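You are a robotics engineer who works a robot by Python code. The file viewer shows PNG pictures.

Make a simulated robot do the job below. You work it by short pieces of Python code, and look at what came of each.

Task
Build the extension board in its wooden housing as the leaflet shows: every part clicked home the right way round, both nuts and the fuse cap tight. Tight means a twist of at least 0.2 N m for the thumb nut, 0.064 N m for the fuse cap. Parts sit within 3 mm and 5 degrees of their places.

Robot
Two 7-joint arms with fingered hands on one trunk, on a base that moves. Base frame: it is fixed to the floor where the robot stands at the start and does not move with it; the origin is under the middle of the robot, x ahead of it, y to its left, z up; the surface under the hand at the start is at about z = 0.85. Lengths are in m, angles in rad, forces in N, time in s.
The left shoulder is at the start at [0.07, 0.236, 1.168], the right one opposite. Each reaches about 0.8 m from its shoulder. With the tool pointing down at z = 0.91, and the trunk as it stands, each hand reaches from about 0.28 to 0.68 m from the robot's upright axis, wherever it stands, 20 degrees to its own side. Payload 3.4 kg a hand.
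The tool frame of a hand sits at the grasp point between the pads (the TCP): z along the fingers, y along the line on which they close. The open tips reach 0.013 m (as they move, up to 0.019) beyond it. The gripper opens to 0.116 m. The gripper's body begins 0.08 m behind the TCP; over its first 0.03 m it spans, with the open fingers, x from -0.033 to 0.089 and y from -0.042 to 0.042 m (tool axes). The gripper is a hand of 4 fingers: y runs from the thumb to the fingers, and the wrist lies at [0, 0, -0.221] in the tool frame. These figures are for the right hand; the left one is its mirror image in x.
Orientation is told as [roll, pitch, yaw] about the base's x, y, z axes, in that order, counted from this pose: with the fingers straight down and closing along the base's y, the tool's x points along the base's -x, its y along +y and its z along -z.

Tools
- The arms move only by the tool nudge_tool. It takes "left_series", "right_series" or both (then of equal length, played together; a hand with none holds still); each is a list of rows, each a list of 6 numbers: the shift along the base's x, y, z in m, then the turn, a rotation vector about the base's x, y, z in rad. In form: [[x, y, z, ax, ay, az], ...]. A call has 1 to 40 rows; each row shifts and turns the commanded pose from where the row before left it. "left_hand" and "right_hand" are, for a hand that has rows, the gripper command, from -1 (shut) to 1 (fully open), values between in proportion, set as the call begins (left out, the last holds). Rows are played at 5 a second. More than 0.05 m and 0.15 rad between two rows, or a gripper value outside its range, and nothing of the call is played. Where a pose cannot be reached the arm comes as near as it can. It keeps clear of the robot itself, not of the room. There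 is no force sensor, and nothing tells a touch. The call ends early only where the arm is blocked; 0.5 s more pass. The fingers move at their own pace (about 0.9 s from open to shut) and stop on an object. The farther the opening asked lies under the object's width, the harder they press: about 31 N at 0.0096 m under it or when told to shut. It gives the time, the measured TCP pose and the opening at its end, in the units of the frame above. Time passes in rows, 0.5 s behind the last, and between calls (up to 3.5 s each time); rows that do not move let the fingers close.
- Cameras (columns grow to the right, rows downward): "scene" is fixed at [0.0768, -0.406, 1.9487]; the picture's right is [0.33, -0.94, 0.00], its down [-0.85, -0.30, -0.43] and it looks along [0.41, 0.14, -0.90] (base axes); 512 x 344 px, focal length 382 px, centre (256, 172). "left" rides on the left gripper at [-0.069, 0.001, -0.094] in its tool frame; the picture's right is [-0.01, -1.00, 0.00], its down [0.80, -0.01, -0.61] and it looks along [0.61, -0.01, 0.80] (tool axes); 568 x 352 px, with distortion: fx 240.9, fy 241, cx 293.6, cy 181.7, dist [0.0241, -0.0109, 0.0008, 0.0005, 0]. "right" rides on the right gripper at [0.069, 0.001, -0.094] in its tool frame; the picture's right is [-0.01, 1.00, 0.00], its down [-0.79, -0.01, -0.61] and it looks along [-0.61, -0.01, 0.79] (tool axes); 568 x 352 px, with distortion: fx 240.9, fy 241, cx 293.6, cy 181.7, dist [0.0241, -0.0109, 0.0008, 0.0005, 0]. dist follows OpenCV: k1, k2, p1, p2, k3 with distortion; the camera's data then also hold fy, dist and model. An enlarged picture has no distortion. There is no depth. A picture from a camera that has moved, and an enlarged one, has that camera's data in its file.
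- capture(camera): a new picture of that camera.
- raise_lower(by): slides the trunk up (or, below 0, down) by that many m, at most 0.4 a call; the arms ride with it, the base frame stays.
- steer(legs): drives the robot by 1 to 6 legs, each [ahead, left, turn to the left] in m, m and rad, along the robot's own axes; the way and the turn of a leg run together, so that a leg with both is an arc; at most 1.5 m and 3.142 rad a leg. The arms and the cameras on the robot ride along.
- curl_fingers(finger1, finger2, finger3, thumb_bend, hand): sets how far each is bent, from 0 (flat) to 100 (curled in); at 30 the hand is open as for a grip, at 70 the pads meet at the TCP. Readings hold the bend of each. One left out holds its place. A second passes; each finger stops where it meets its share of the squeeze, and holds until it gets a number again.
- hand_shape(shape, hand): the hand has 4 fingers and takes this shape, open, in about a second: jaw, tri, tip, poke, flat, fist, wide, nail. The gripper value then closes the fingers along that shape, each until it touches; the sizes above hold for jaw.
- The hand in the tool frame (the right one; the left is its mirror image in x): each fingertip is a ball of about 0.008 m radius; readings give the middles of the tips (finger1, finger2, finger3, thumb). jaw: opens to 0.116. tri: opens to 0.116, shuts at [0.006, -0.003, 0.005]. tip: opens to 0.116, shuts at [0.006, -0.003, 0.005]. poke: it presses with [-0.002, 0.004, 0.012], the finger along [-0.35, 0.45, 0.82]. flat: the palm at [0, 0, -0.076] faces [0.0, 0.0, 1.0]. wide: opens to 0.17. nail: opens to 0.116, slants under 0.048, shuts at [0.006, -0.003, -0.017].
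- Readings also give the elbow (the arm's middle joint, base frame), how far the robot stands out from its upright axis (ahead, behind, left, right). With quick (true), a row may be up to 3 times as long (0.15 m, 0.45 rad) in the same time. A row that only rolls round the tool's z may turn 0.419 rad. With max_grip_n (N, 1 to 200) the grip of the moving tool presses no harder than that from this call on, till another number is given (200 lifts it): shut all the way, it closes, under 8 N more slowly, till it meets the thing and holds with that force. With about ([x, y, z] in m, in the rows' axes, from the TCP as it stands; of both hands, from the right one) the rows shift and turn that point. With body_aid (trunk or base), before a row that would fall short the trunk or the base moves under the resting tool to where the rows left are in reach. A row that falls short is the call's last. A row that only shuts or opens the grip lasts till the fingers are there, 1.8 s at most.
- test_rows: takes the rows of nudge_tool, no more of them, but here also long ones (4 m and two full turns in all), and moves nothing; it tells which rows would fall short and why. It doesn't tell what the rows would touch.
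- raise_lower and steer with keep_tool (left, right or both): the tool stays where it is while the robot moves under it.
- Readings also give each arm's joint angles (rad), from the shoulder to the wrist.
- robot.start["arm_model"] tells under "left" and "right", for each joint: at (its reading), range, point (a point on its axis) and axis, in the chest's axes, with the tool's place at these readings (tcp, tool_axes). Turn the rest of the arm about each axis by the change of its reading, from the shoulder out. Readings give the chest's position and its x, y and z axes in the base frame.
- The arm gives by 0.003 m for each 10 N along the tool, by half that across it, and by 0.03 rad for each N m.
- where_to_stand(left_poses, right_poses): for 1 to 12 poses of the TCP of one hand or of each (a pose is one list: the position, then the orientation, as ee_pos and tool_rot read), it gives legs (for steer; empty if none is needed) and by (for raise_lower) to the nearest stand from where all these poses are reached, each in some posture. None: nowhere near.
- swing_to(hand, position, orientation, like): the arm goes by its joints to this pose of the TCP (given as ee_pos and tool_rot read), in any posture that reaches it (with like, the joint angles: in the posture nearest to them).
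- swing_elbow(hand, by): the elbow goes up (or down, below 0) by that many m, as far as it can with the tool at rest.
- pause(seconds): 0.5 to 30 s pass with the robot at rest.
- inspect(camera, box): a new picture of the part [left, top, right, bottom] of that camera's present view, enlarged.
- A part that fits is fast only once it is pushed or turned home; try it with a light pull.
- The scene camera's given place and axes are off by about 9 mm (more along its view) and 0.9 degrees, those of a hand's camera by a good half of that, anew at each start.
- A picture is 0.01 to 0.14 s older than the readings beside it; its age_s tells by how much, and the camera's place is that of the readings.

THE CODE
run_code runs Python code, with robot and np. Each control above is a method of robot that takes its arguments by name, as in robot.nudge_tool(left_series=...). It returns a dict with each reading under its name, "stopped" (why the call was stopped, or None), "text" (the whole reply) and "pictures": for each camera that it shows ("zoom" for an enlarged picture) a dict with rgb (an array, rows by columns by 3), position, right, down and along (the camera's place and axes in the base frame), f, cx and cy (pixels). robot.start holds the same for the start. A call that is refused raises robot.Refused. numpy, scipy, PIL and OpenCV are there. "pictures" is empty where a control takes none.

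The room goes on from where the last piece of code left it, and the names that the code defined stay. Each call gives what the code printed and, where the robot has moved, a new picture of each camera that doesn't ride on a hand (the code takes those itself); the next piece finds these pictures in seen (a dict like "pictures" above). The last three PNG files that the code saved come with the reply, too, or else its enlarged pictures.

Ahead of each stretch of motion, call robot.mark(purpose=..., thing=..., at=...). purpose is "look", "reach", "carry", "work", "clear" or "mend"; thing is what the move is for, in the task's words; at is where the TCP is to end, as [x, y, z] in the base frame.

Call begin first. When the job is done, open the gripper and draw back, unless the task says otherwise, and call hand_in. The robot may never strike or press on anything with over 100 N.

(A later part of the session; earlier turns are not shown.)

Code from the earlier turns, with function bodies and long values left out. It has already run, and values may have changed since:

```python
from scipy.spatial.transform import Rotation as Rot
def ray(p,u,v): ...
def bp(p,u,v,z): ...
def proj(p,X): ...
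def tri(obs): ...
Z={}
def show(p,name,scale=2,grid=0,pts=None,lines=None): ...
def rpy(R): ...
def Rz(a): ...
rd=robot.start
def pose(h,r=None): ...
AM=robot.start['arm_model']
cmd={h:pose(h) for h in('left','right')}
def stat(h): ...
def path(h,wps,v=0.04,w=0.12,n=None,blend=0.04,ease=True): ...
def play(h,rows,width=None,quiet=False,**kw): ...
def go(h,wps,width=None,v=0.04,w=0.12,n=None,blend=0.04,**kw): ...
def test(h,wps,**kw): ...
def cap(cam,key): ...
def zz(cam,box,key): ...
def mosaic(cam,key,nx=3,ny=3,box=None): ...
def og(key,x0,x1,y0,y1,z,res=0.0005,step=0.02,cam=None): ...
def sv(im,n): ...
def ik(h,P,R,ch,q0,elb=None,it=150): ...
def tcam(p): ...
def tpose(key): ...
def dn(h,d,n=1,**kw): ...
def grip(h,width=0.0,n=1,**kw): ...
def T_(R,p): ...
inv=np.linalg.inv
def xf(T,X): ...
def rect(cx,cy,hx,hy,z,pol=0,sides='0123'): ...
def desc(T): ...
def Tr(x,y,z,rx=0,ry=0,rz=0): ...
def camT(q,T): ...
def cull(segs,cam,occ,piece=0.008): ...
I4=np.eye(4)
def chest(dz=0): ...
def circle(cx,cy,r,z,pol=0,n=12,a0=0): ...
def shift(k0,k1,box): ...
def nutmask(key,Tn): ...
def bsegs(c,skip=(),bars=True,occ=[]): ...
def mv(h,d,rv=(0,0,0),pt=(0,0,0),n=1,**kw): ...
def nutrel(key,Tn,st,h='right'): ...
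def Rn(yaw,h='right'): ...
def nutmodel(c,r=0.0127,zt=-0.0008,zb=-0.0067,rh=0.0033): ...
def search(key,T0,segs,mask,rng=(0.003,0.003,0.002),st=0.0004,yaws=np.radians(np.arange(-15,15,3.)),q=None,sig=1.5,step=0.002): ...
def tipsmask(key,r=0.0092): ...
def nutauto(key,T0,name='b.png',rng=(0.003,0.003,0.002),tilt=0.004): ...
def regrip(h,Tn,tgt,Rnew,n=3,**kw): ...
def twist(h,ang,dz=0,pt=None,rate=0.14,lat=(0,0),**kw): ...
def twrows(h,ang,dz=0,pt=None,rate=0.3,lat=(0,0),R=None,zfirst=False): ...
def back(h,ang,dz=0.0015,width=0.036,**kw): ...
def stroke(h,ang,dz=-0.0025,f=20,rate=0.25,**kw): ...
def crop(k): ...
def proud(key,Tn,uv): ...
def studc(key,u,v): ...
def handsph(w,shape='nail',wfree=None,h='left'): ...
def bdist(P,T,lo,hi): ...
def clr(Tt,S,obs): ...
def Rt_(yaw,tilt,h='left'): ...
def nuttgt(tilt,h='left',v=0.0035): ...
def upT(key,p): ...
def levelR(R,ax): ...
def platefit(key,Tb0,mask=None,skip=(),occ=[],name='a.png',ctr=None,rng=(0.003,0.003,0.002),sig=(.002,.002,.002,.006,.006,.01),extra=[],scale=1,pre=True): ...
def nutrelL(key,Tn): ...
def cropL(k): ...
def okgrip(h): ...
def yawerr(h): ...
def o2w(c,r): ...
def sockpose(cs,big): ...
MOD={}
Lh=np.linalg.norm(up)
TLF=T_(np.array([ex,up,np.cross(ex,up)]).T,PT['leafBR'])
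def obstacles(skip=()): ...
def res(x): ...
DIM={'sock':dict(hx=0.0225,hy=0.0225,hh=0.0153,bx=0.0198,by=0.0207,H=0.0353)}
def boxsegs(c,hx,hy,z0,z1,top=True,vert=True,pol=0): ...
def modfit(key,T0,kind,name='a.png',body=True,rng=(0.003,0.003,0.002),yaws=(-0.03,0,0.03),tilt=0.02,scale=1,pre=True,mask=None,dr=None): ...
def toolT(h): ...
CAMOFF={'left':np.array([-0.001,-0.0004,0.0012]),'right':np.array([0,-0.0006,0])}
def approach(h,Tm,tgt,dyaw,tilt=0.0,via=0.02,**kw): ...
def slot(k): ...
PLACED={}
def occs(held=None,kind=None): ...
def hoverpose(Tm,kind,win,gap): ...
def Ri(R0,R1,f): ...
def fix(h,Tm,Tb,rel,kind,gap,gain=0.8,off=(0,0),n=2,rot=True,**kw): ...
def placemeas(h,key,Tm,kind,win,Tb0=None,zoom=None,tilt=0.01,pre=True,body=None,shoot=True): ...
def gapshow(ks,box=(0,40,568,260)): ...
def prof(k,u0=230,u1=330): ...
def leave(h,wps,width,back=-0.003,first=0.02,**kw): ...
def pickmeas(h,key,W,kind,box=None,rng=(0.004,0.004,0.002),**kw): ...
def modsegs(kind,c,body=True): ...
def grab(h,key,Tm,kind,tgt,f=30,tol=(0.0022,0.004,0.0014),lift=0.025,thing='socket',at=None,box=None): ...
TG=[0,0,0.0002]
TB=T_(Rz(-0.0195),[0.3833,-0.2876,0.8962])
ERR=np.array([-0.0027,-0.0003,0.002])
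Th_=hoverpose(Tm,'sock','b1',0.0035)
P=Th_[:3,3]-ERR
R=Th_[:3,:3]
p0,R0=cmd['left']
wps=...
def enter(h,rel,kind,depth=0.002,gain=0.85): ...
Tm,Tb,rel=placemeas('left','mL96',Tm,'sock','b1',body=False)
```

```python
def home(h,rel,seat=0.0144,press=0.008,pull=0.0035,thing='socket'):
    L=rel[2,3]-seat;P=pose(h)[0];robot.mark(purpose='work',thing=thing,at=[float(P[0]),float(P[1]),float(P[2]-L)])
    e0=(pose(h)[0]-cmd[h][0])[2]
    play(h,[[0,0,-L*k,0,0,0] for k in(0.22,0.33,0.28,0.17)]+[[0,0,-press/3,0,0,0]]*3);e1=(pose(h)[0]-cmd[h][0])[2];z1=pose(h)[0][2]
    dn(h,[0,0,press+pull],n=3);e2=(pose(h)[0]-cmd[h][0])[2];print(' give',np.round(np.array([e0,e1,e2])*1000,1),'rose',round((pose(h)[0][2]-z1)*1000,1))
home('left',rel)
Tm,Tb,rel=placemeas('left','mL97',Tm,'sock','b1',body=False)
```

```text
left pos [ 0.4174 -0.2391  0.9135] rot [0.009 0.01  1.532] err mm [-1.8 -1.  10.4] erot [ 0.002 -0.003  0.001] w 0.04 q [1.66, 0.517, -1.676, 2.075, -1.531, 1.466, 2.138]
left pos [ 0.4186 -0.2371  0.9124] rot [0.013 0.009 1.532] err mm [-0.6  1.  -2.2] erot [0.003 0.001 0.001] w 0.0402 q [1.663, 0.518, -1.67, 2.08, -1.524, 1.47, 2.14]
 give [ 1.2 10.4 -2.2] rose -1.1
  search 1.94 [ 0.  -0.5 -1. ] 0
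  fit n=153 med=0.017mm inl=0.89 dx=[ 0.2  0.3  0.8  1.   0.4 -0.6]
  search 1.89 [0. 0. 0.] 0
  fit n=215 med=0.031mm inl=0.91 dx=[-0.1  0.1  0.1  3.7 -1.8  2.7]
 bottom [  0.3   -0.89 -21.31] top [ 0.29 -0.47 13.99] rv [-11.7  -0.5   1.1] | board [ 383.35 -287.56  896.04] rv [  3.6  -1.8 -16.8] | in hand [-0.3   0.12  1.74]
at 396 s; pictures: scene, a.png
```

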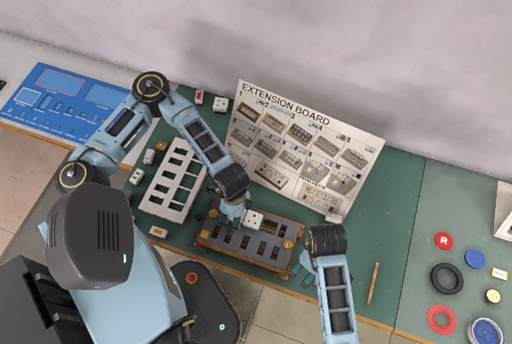

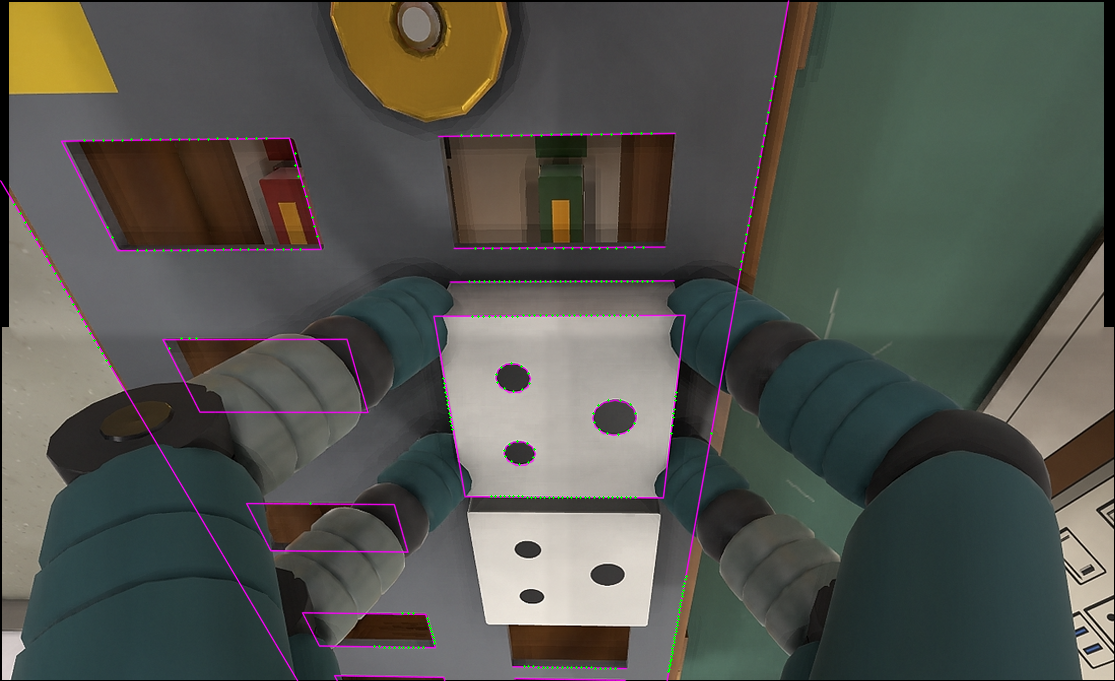

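```python
PLACED['b1']=('sock',slot('b1')@Tr(0,0,0.0148));del MOD['sC']
T=MOD['sB'];a=np.arctan2(T[1,0],T[0,0]);TLT=np.radians(7);Rg=Rt_(a-np.pi/2,TLT);P=T[:3,3]+[-0.004,0,0.04];R0=cmd['left'][1]
q0=np.array(rd['left_joint angles'])
for PP,RR in[(np.array([0.56,-0.04,0.955]),Ri(R0,Rg,0.5)),(P,Rg),(P-[0,0,0.037],Rg)]:
    q0,e,pts=ik('left',PP,RR,chest(),q0);print(np.round(q0,2),round(e,4),np.round(pts[3],2))
robot.mark(purpose='clear',thing='socket',at=[0.42,-0.235,0.94])
play('left',[[0,0,-0.003,0,0,0],[0,0,0.001,0,0,0],[0,0,0.008,0,0,0],[0,0.003,0.018,0,0,0]],width=0.06,quiet=True)
wps=[(np.array([0.46,-0.13,0.96]),Ri(R0,Rg,0.15)),(np.array([0.58,-0.02,0.96]),Ri(R0,Rg,0.5)),(np.array([0.72,-0.025,0.95]),Ri(R0,Rg,0.95)),(P+[-0.005,0,0.012],Rg),(P,Rg)]
test('left',wps,v=0.04,blend=0.03)
```

```text
[ 0.97  1.39 -0.81  2.35 -1.59  1.73  2.39] 0.0 [0.51 0.26 1.12]
[ 1.16  1.02 -0.98  1.45 -1.92  1.72  2.69] 0.0 [0.56 0.18 1.09]
[ 1.1   1.03 -1.01  1.44 -1.94  1.63  2.69] 0.0 [0.55 0.18 1.08]
every row is in reach
left fingertips at the last pose, as now bent (base frame): [[0.763, -0.088, 0.916], [0.8, -0.083, 0.92], [0.787, -0.008, 0.921], [0.75, -0.014, 0.916]]
at 397 s; pictures: scene
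```

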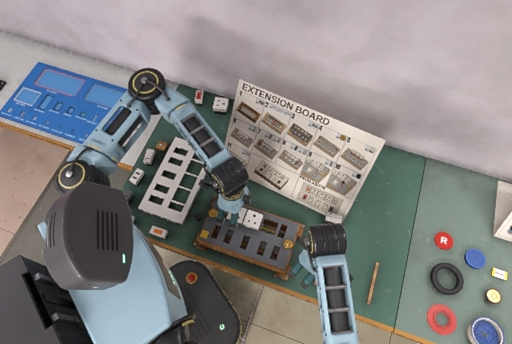

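```python
def pathclr(h,rows,S,obs):
    p,R=cmd[h];p=p.copy();best={}
    for r in rows:
        for f in(0.5,0.5):
            p=p+np.array(r[:3])*f;R=Rot.from_rotvec(np.array(r[3:])*f).as_matrix()@R
            for k,v in clr(T_(R,p),S,obs).items(): best[k]=min(best.get(k,1e9),v)
    return {k:v for k,v in best.items() if v<25}
rows=path('left',wps,v=0.04,blend=0.03);c=pathclr('left',rows,handsph(0.06,'jaw'),obstacles());print(len(rows),c)
if min(c.values(),default=99)>8:
    robot.mark(purpose='reach',thing='socket',at=[float(x) for x in T[:3,3]+[0,0,0.003]])
    play('left',rows)
    Tm=pickmeas('left','L98',T,'sock')
```

```text
19 {'wall': 18.5, 'sB': 21.4}
left pos [ 0.7737 -0.0502  0.9219] rot [-0.001  0.114 -2.972] err mm [-2.3 -1.5 -0.1] erot [-0.     0.008 -0.003] w 0.0597 q [1.677, 1.091, -1.707, 1.461, -1.625, 1.487, 2.737]
  search 1.86 [ 0.5 -2.5  2. ] 0
  fit n=235 med=0.038mm inl=0.97 dx=[-0.   0.6 -1.   2.   0.8  6.7]
 in tool [-1.6  -0.24 39.3 ] world [778.23 -49.51 882.98] rv [    2.2    -0.8 -1391.7]
at 402 s; pictures: scene, a.png
```

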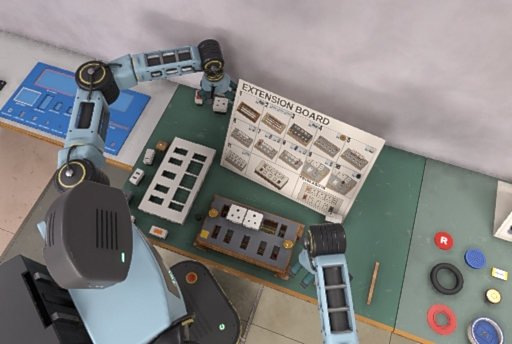

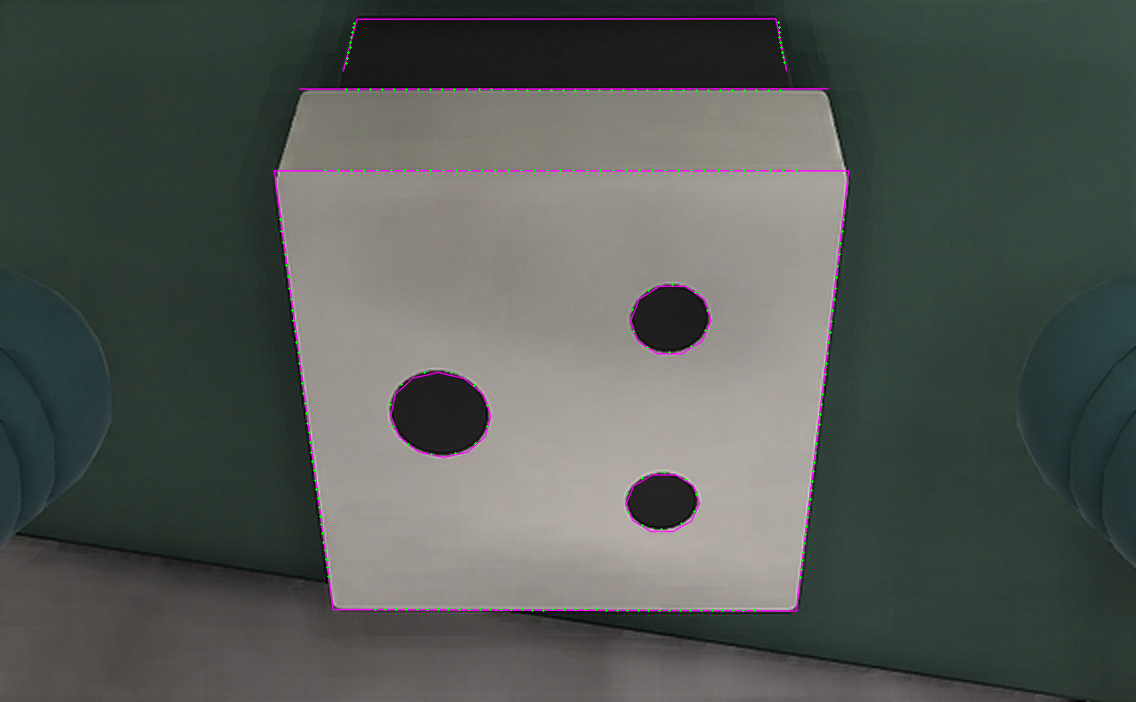

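```python
import inspect as _i
print(DIM, TG, ERR, TLT)
print({k:desc(v) for k,v in MOD.items()})
print(PLACED.keys(), CAMOFF)
```

```text
{'sock': {'hx': 0.0225, 'hy': 0.0225, 'hh': 0.0153, 'bx': 0.0198, 'by': 0.0207, 'H': 0.0353}} [0, 0, 0.0002] [-0.0027 -0.0003  0.002 ] 0.12217304763960307
{'sB': '[780.05 -48.69 882.  ] rv [    0.      0.  -1398.4]', 'red': '[786.7   33.48 882.  ] rv [  0.    0.  262.8]'}
dict_keys(['b2', 'b1']) {'left': array([-0.001 , -0.0004,  0.0012]), 'right': array([ 0.    , -0.0006,  0.    ])}
at 402 s; pictures: none, as the robot has not moved
```

```python
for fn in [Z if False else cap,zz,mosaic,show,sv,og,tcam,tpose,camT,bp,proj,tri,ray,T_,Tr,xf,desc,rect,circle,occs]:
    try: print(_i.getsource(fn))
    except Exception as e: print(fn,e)
print(rd.keys())
stat('left');stat('right')
cap('left','l0');cap('scene','s0')
show('l0');
```

```text
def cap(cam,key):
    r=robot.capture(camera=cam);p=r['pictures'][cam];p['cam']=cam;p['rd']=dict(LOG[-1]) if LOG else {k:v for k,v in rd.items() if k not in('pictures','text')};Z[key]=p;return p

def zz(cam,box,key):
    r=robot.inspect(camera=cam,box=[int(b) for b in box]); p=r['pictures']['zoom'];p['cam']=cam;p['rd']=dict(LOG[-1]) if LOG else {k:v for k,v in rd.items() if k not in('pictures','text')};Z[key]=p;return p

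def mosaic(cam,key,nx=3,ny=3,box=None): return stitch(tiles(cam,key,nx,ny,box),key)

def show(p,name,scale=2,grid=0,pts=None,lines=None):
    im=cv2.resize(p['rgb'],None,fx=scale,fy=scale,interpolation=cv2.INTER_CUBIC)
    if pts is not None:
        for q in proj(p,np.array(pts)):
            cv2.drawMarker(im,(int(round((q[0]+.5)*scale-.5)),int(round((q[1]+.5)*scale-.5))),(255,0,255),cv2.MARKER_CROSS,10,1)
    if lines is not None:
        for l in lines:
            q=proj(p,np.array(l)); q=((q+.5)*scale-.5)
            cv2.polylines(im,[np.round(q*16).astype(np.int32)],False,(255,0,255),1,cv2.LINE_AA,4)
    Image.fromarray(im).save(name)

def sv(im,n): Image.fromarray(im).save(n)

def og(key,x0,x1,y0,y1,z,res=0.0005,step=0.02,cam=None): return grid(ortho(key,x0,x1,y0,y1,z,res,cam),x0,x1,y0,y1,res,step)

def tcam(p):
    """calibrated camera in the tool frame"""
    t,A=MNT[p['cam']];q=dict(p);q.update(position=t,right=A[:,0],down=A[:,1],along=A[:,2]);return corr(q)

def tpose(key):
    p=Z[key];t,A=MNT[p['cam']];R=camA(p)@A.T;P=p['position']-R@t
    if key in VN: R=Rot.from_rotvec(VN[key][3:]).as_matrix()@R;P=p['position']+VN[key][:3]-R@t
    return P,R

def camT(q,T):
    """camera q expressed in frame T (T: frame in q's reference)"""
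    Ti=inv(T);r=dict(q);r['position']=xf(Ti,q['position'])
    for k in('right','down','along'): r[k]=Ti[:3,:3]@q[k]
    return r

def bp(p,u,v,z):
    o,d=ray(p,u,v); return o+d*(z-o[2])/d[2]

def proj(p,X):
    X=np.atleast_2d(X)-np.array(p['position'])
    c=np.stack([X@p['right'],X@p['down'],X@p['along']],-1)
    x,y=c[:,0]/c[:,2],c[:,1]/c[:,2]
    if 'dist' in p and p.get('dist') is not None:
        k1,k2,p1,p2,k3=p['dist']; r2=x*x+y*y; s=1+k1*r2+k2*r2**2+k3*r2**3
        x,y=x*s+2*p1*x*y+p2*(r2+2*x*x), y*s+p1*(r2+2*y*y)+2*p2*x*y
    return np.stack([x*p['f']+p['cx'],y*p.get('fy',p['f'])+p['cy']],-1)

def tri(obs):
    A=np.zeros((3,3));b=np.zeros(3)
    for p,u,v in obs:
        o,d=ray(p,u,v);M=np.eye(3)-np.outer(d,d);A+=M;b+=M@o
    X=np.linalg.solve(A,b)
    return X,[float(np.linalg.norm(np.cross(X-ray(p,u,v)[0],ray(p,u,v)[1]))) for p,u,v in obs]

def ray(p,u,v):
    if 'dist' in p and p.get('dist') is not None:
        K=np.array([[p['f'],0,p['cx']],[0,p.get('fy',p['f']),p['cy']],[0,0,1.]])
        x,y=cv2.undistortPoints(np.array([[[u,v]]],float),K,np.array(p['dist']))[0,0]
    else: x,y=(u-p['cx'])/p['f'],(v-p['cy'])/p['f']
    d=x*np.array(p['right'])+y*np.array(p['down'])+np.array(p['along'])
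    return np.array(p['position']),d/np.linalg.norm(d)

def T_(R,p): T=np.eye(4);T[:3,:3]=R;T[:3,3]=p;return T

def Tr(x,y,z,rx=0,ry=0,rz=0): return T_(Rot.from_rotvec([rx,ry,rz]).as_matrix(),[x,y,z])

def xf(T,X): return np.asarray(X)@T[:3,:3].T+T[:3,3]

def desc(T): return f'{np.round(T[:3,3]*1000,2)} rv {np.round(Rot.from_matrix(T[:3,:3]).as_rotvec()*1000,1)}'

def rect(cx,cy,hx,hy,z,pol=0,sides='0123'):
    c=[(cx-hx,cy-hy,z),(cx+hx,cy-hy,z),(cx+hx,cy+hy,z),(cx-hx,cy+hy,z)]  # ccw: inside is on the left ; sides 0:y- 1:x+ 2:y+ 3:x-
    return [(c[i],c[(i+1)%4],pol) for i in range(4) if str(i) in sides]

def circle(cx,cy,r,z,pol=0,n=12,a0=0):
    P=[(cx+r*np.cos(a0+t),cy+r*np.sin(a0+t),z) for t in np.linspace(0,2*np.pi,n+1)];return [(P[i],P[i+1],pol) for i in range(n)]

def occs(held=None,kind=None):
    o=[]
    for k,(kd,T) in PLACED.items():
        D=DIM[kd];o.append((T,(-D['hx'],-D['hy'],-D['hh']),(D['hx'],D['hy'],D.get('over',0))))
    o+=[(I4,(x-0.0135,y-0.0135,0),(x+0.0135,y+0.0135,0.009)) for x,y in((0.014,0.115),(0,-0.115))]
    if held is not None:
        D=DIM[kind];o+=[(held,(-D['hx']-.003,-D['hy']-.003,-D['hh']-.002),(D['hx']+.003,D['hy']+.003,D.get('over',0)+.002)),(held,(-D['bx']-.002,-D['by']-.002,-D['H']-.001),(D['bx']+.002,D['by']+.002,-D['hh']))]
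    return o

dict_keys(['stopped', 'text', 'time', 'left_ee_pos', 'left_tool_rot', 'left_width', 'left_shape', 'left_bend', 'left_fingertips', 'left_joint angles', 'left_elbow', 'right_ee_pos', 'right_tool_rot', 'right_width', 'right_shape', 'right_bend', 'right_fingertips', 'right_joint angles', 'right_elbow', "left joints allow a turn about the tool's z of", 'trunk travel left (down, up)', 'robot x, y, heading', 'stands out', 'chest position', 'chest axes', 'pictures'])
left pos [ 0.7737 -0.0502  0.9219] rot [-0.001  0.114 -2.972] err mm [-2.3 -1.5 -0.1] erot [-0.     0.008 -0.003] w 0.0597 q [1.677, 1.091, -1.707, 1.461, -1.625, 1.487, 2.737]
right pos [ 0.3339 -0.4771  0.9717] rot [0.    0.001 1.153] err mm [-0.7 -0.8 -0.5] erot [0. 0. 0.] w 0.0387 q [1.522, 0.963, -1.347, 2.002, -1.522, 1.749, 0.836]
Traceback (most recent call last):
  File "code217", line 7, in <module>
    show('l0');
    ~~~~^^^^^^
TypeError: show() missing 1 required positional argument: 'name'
at 402 s; pictures: none, as the robot has not moved
```

```python
show(Z['l0'],'a.png');show(Z['s0'],'b.png',scale=2)
print(desc(Tm), desc(toolT('left')@Tm))
```

```text
[-1.6  -0.24 39.3 ] rv [2173.4 2153.1  123.3] [778.23 -49.51 882.98] rv [    2.2    -0.8 -1391.7]
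at 402 s; pictures: a.png, b.png
```

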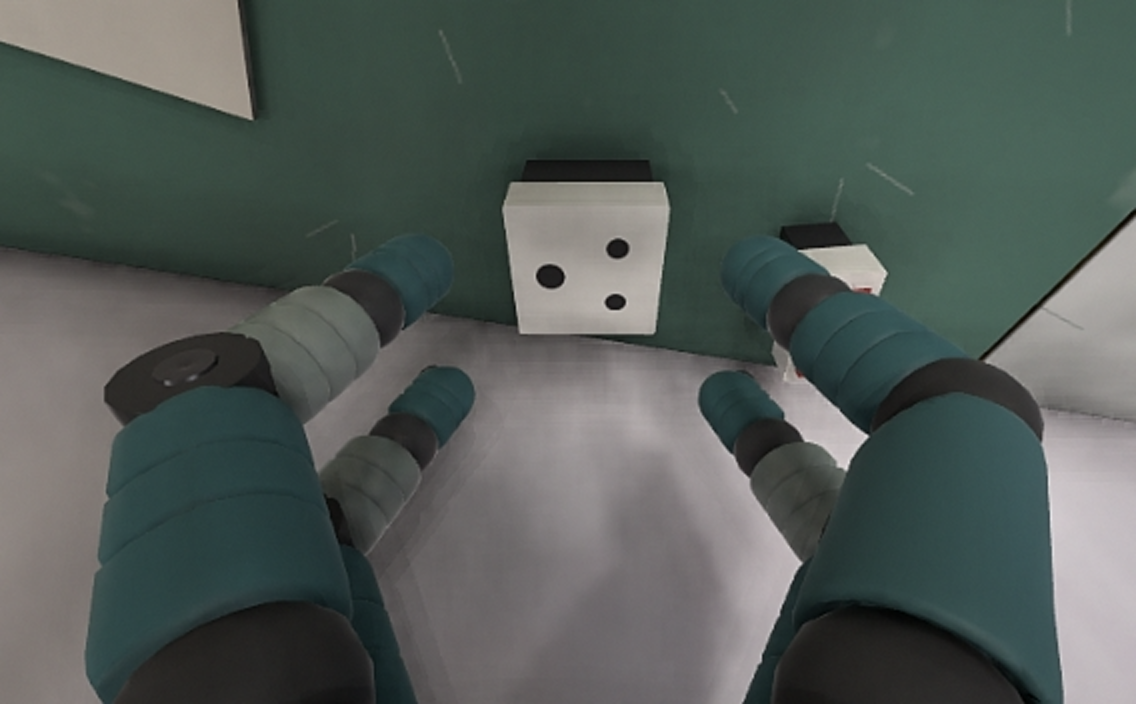

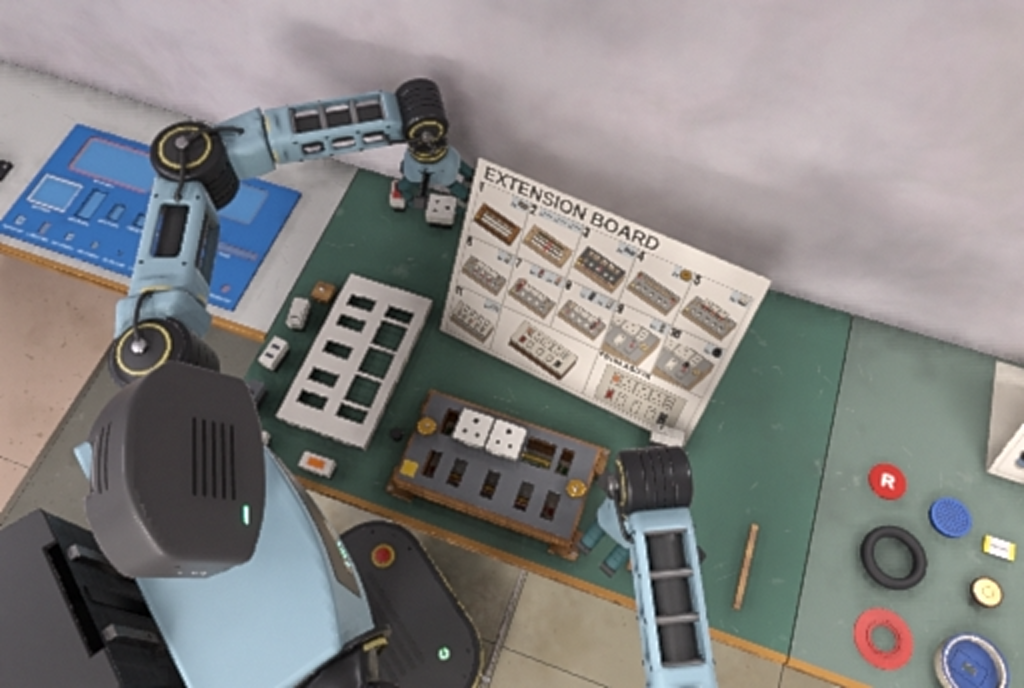

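```python
tgt=[0,0,-0.0015]
Tt=toolT('left');W=Tt@Tm;a=np.arctan2(W[1,0],W[0,0]);R=Rt_(a-np.pi/2,TLT,'left');P=W[:3,3]-R@(np.array(tgt)+CAMOFF['left'])
print(P,clr(T_(R,P),handsph(0.06,'jaw'),obstacles(('sB',))))
robot.mark(purpose='reach',thing='socket',at=[float(x) for x in P])
Tm=approach('left',Tm,tgt,-np.pi/2,tilt=TLT,via=0)
zz('left',[170,90,420,245],'g3');Tm=modfit('g3',Tm,'sock',tilt=0.003,scale=2,name='a.png');print(np.round((Tm[:3,3]-tgt-CAMOFF['left'])*1000,1),rd['left_fingertips'])
```

```text
[ 0.7793 -0.0497  0.8828] {'leaf': 36.0, 'wall': 14.9, 'cover': 117.7, 'block': 160.6, 'red': 17.4}
  move [  3.9   0.6 -39.4]
left pos [ 0.7783 -0.0478  0.8835] rot [-0.002  0.122 -2.963] err mm [-1.7  0.3  0.9] erot [ 0.002  0.001 -0.   ] w 0.0597 q [1.602, 1.077, -1.726, 1.433, -1.655, 1.398, 2.745]
  search 1.8 [-1.5  0.   1. ] 0
  fit n=273 med=0.042mm inl=0.87 dx=[ 0.1  0.1 -0.1 -4.5  0.   0.8]
[-0.6  0.1 -0.2] [[-0.019, 0.0369, 0.0049], [0.0191, 0.0377, 0.0046], [0.0186, -0.0386, 0.004], [-0.0188, -0.0385, 0.0042]]
at 404 s; pictures: scene, a.png
```

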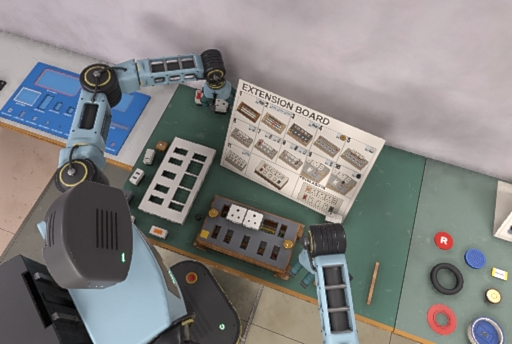

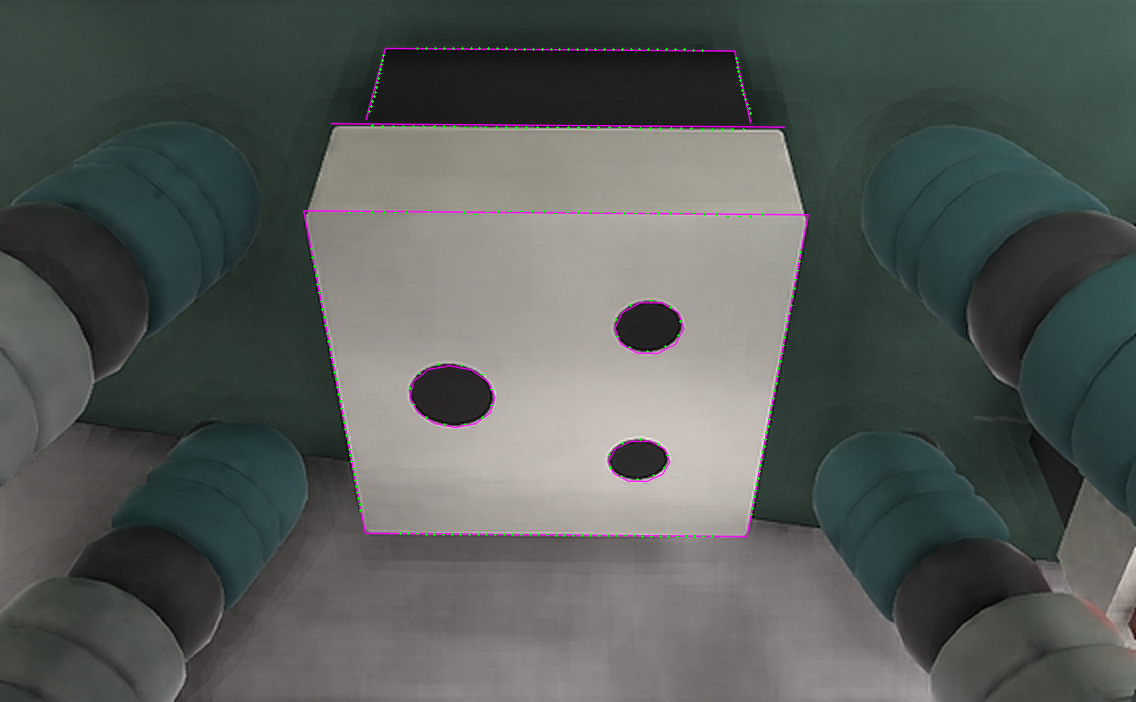

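```python
Th=hoverpose(Tm,'sock','b3',0.0035)
Tm=grab('left','g3',Tm,'sock',tgt,f=30,thing='socket',at=Th[:3,3])
print(desc(toolT('left')@Tm))
u=proj(Z['s0'],np.array([[0.5,-0.51,0.87]]))[0];print(u)
zz('scene',[u[0]-30,u[1]-22,u[0]+30,u[1]+18],'swc');show(Z['swc'],'c.png',2)
```

```text
search 1.79 [ 0.  -0.5  0.5] 0
  fit n=272 med=0.041mm inl=0.86 dx=[-0.   0.5 -0.5 -0.6 -0.   0.1]
 off [-0.6  0.1 -0.2]
[[-0.0192, 0.0282, 0.0042], [0.0191, 0.0281, 0.004], [0.0192, -0.0267, 0.0039], [-0.0185, -0.026, 0.0047]]
left pos [ 0.7784 -0.0496  0.9098] rot [ 0.     0.122 -2.963] err mm [-1.6 -1.5  2.2] erot [-0.  0. -0.] w 0.0402 q [1.644, 1.084, -1.7, 1.443, -1.644, 1.461, 2.74]
  search 1.84 [1. 0. 1.] 0
  fit n=214 med=0.031mm inl=0.91 dx=[ -0.2   0.2  -0.  -12.3  10.   15.2]
 in hand [-1.3   0.55 -1.4 ] rv [2170.5 2137.5  158.1] [[-0.0192, 0.0282, 0.0042], [0.0191, 0.0281, 0.004], [0.0192, -0.0258, 0.0033], [-0.0185, -0.026, 0.0047]]
[778.38 -49.59 910.98] rv [   -6.1    18.1 -1376.3]
[336.204  217.7533]
at 406 s; pictures: scene, b.png, a.png, c.png
```

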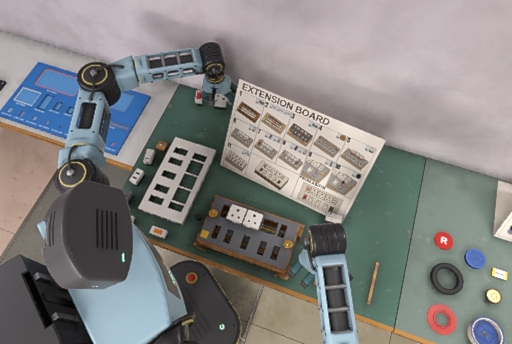

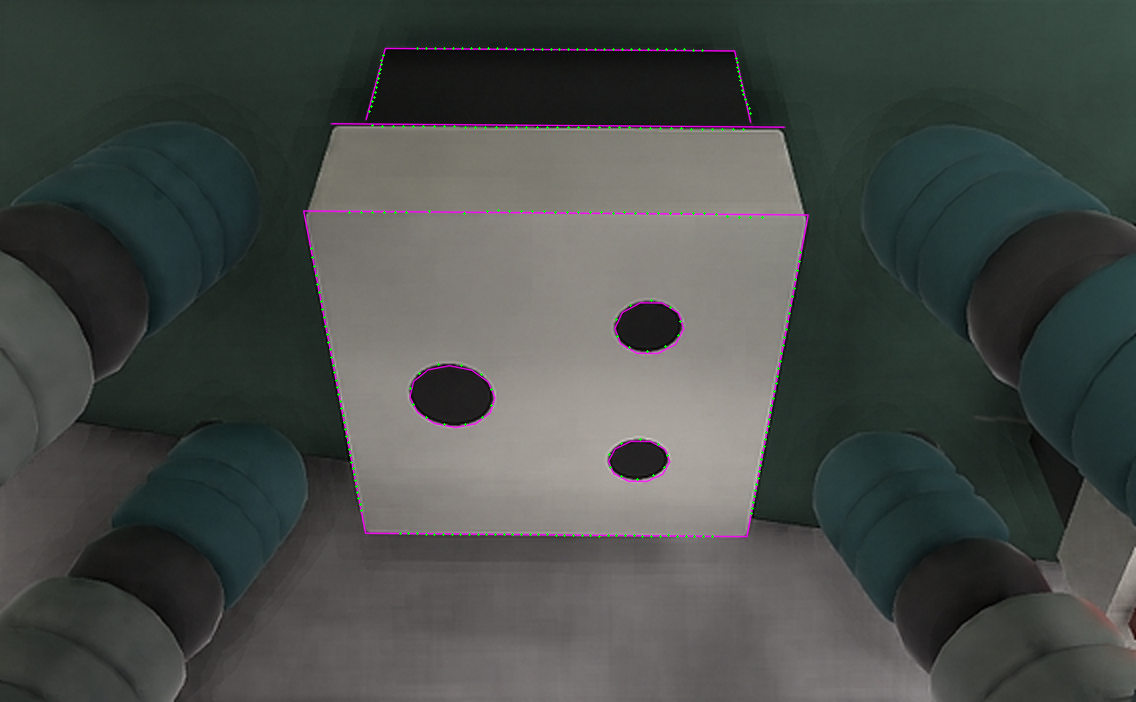

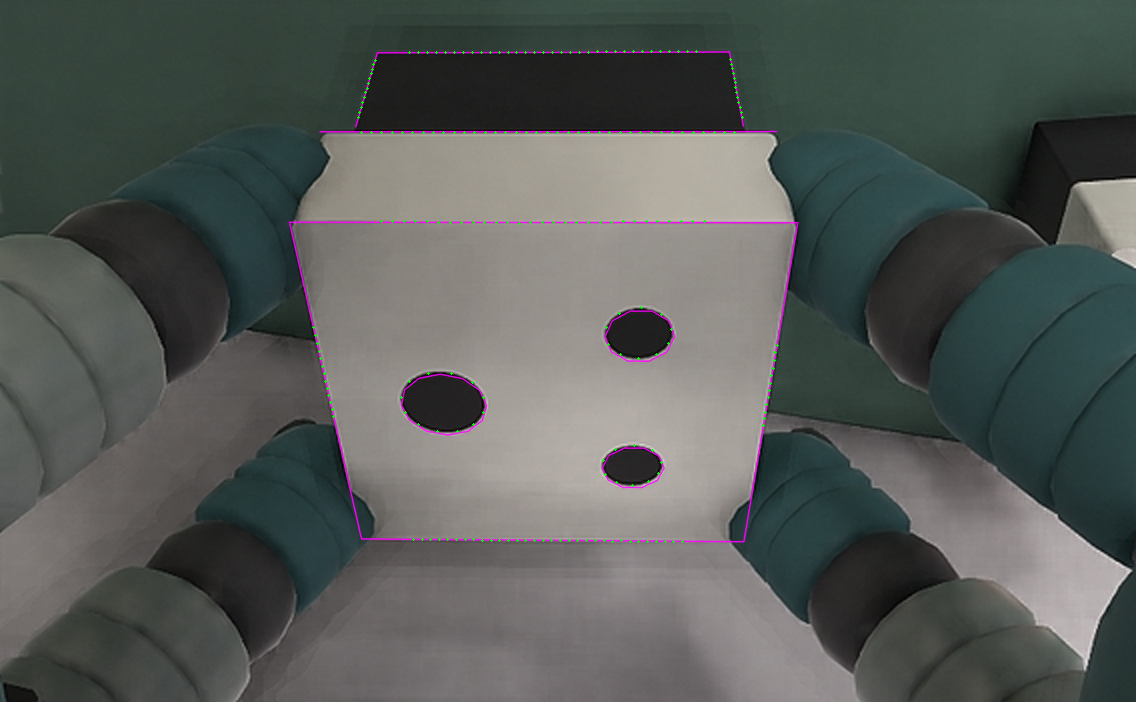

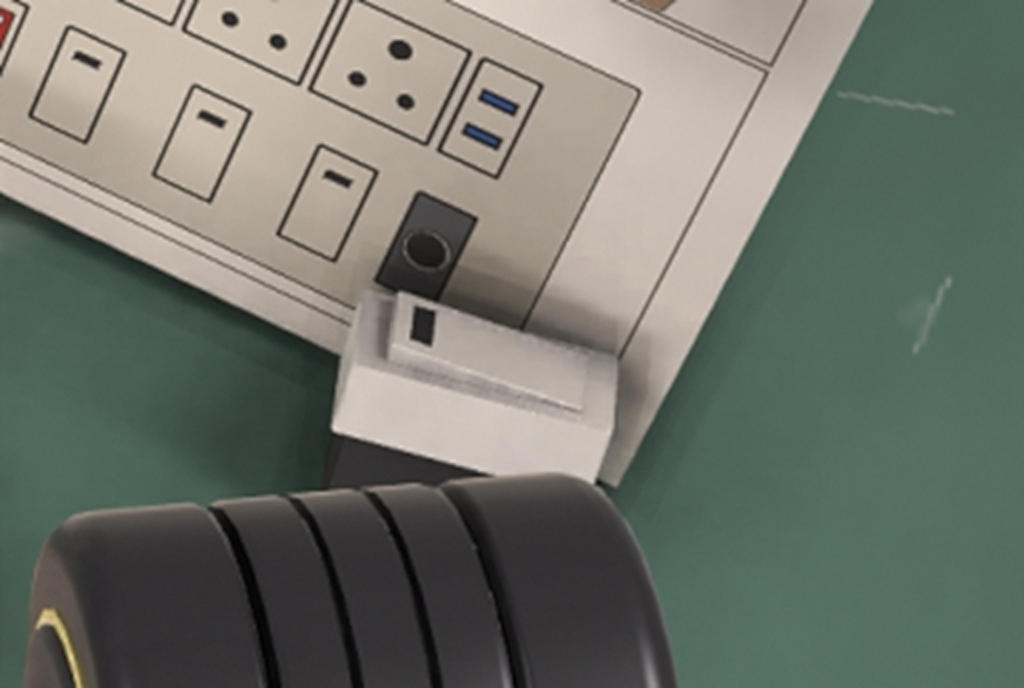

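```python
MOD.pop('sB',None)
Th=hoverpose(Tm,'sock','b3',0.0035);Pf=Th[:3,3]-ERR*[1,1,0]-[0,0,0.001];Rf=Th[:3,:3]
print(Pf,rpy(Rf))
def yawrows(h,pts,yaws,R1,tilts=None,**kw):
    """way points with unwrapped yaw; last orientation R1"""
    wps=[];R=cmd[h][1]
    for i,(p,y) in enumerate(zip(pts,yaws)):
        wps.append((p,Rt_(y,tilts[i] if tilts else 0,h) if i<len(pts)-1 or R1 is None else R1))
    return wps
D_=np.radians
wps=yawrows('left',[(0.72,-0.022,0.95),(0.63,-0.02,0.965),(0.53,-0.03,0.97),(0.44,-0.16,0.97),(0.42,-0.28,0.965),Pf+[0,0,0.018],Pf],D_([170,115,55,-20,-75,-90,-90]),Rf,tilts=[TLT]*7)
wps[-2]=(wps[-2][0],Rf)
rows=path('left',wps,v=0.04,w=0.145);print(len(rows),np.abs(np.array(rows))[:,3:].max(),np.linalg.norm(np.array(rows)[:,3:],axis=1).max())
S=handsph(0.04,'jaw');print(pathclr('left',rows,S,obstacles()))
def hh_clr(TL,SL,TR,SR):
    A=xf(TL,SL[:,:3]);B=xf(TR,SR[:,:3]);d=np.linalg.norm(A[:,None]-B[None],axis=-1)-SL[:,3,None]-SR[None,:,3];i,j=np.unravel_index(d.argmin(),d.shape);return round(d.min()*1000,1),SL[i],SR[j]
print(hh_clr(Th,S,toolT('right'),handsph(0.039,'nail',h='right')))
print(desc(TLF),Lh)
print(AM['right']['range'])
```

```text
[ 0.4175 -0.3364  0.9328] [ 0.0078  0.1378 -1.6051]
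37 0.14143160413742417 0.14143160413742417
{'wall': 20.1}
(np.float64(21.0), array([ 0.   ,  0.   , -0.221,  0.06 ]), array([ 0.   ,  0.   , -0.221,  0.06 ]))
[ 507.33 -538.52  854.38] rv [1683.7 1435.2  827.1] 0.30040207413625564
[[-1.15192, 2.96706], [-0.40143, 2.56563], [-2.56563, 2.56563], [0.03491, 2.51327], [-2.86234, 2.86234], [-2.00713, 2.00713], [-3.00197, 3.00197]]
at 406 s; pictures: none, as the robot has not moved
```

```python
t=robot.test_rows(left_series=rows)['text'];print(t[:600])
if 'would fall short' not in t or 'No row' in t or 'no row' in t:
    play('left',rows)
    Tm,Tb,rel=placemeas('left','p3',Tm,'sock','b3')
```

```text
every row is in reach
left fingertips at the last pose, as now bent (base frame): [[0.443, -0.355, 0.928], [0.445, -0.318, 0.933], [0.391, -0.316, 0.932], [0.389, -0.353, 0.927]]
left pos [ 0.4188 -0.3367  0.9355] rot [ 0.006  0.136 -1.605] err mm [ 1.3 -0.3  2.7] erot [-0.002  0.002  0.   ] w 0.04 q [1.639, 0.084, -1.604, 1.473, -1.454, 1.676, -1.164]
  search 1.85 [0. 0. 0.] 0
  fit n=215 med=0.047mm inl=0.77 dx=[-0.  -0.   0.   3.5  2.3 -3. ]
  search 1.94 [ 0.8 -0.4  0. ] 0
  fit n=300 med=0.028mm inl=0.84 dx=[ 0.1 -0.2  0.3 -0.9  1.8  1.3]
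 bottom [4.78 1.8  5.08] top [ 4.88  1.66 40.38] rv [ 3.8  2.7 -4.1] | board [ 384.11 -288.23  896.48] rv [ -0.9   1.8 -18.2] | in hand [-1.3   0.55 -1.44]
at 415 s; pictures: scene, a.png
```

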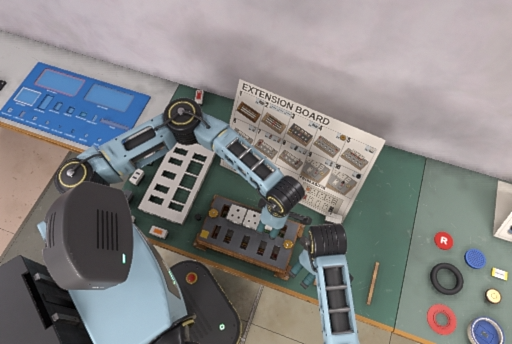

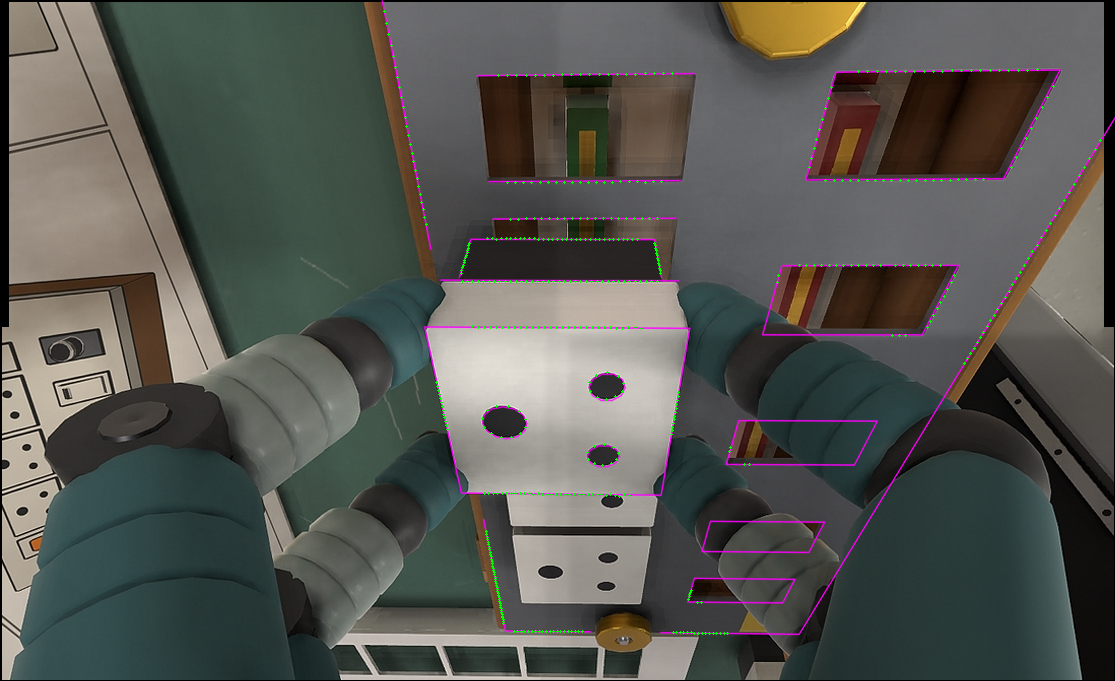

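```python
fix('left',Tm,Tb,rel,'sock',0.002,gain=0.9)
Tm,Tb,rel=placemeas('left','p3b',Tm,'sock','b3')
```

```text
fix [-4.34 -1.54 -3.08] [-3.9 -2.6  4.1]
left pos [ 0.4121 -0.3373  0.9318] rot [ 0.007  0.131 -1.597] err mm [-1.   0.5  2.1] erot [-0.003  0.004  0.004] w 0.04 q [1.634, 0.077, -1.607, 1.484, -1.461, 1.665, -1.138]
  search 1.81 [0. 0. 0.] 0
  fit n=212 med=0.065mm inl=0.76 dx=[ 0.   0.  -0.  -0.1 -1.5 -1.4]
  search 1.9 [ 0.  -1.2  0.4] 0
  fit n=293 med=0.047mm inl=0.83 dx=[ -0.1  -0.1   0.5  -2.  -10.8   2.3]
 bottom [-0.95  0.76  0.76] top [-0.53  0.81 36.06] rv [-1.4 11.7  1. ] | board [ 383.02 -288.96  896.63] rv [ -2.1 -10.8 -17.2] | in hand [-1.29  0.55 -1.39]
at 416 s; pictures: scene, a.png
```

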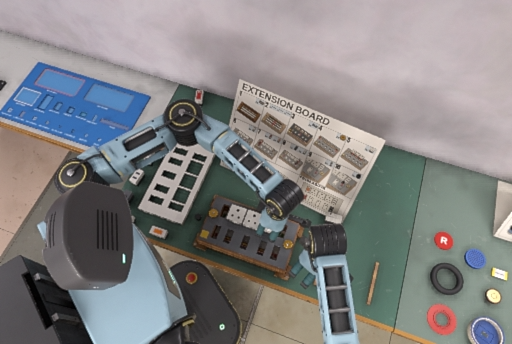

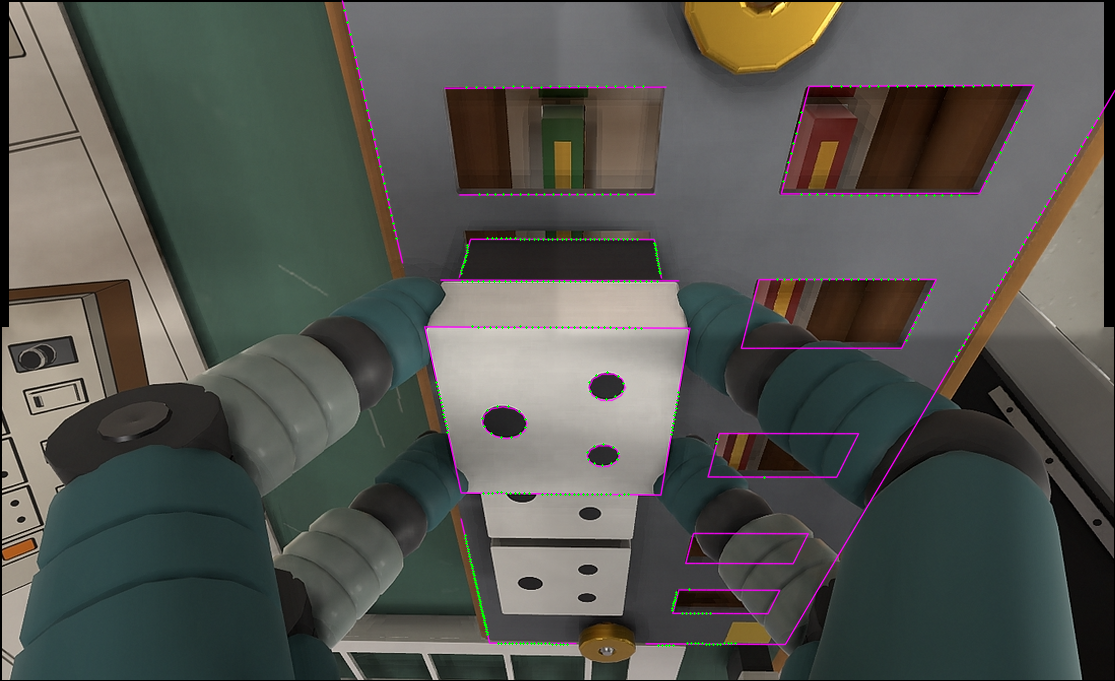

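```python
enter('left',rel,'sock',depth=0.003,gain=0.8)
Tm,Tb,rel=placemeas('left','p3c',Tm,'sock','b3',body=False)
```

```text
left pos [ 0.413  -0.3381  0.9281] rot [ 0.007  0.134 -1.601] err mm [-0.8  0.4  2.2] erot [0.    0.003 0.001] w 0.04 q [1.628, 0.075, -1.613, 1.478, -1.464, 1.662, -1.143]
  search 1.79 [0.5 0.  0. ] 0
  fit n=154 med=0.071mm inl=0.88 dx=[-0.4  0.3 -0.2  8.  -0.7  1. ]
  search 1.92 [ 0.8 -0.4  0. ] 0
  fit n=317 med=0.030mm inl=0.73 dx=[-0.   0.1 -0.  -0.5 -3.5 -0.5]
 bottom [-0.6   1.39 -1.94] top [-0.47  1.09 33.36] rv [8.5 3.6 1.6] | board [ 384.11 -287.91  896.05] rv [ -0.5  -3.4 -20. ] | in hand [-1.06  0.65 -1.19]
at 417 s; pictures: scene, a.png
```

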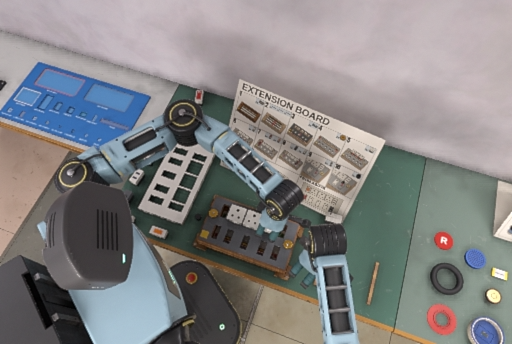

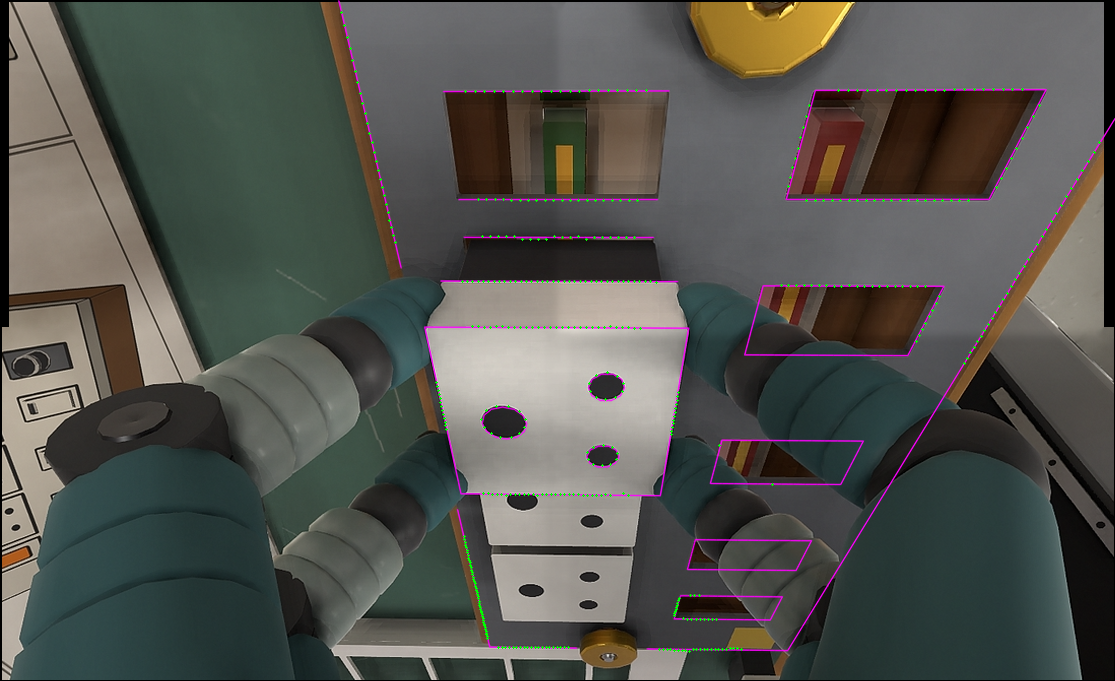

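```python
L=rel[2,3]-0.020;P=pose('left')[0];robot.mark(purpose='carry',thing='socket',at=[float(P[0]),float(P[1]),float(P[2]-L)])
play('left',[[0.0002,-0.0003,-L*k,0,0,0] for k in(0.3,0.4,0.3)])
Tm,Tb,rel=placemeas('left','p3d',Tm,'sock','b3',body=False)
```

```text
left pos [ 0.4146 -0.3393  0.9152] rot [ 0.007  0.134 -1.601] err mm [0.2 0.1 2.6] erot [0.    0.003 0.001] w 0.0395 q [1.606, 0.07, -1.632, 1.471, -1.484, 1.639, -1.147]
  search 1.79 [-0.5 -0.5  0. ] 0
  fit n=158 med=0.034mm inl=0.88 dx=[ 0.4  0.4 -0.3  4.2 -0.9  4.4]
  search 1.94 [ 0.  -1.6  0. ] 0
  fit n=228 med=0.035mm inl=0.88 dx=[-0.   0.1 -0.4 -0.6  1.8  0.1]
 bottom [ -0.15   0.47 -16.29] top [-0.23  0.01 19.  ] rv [13.1 -2.4  5.4] | board [ 383.23 -289.08  895.87] rv [ -0.6   1.8 -19.4] | in hand [-1.16  0.58 -0.93]
at 419 s; pictures: scene, a.png
```

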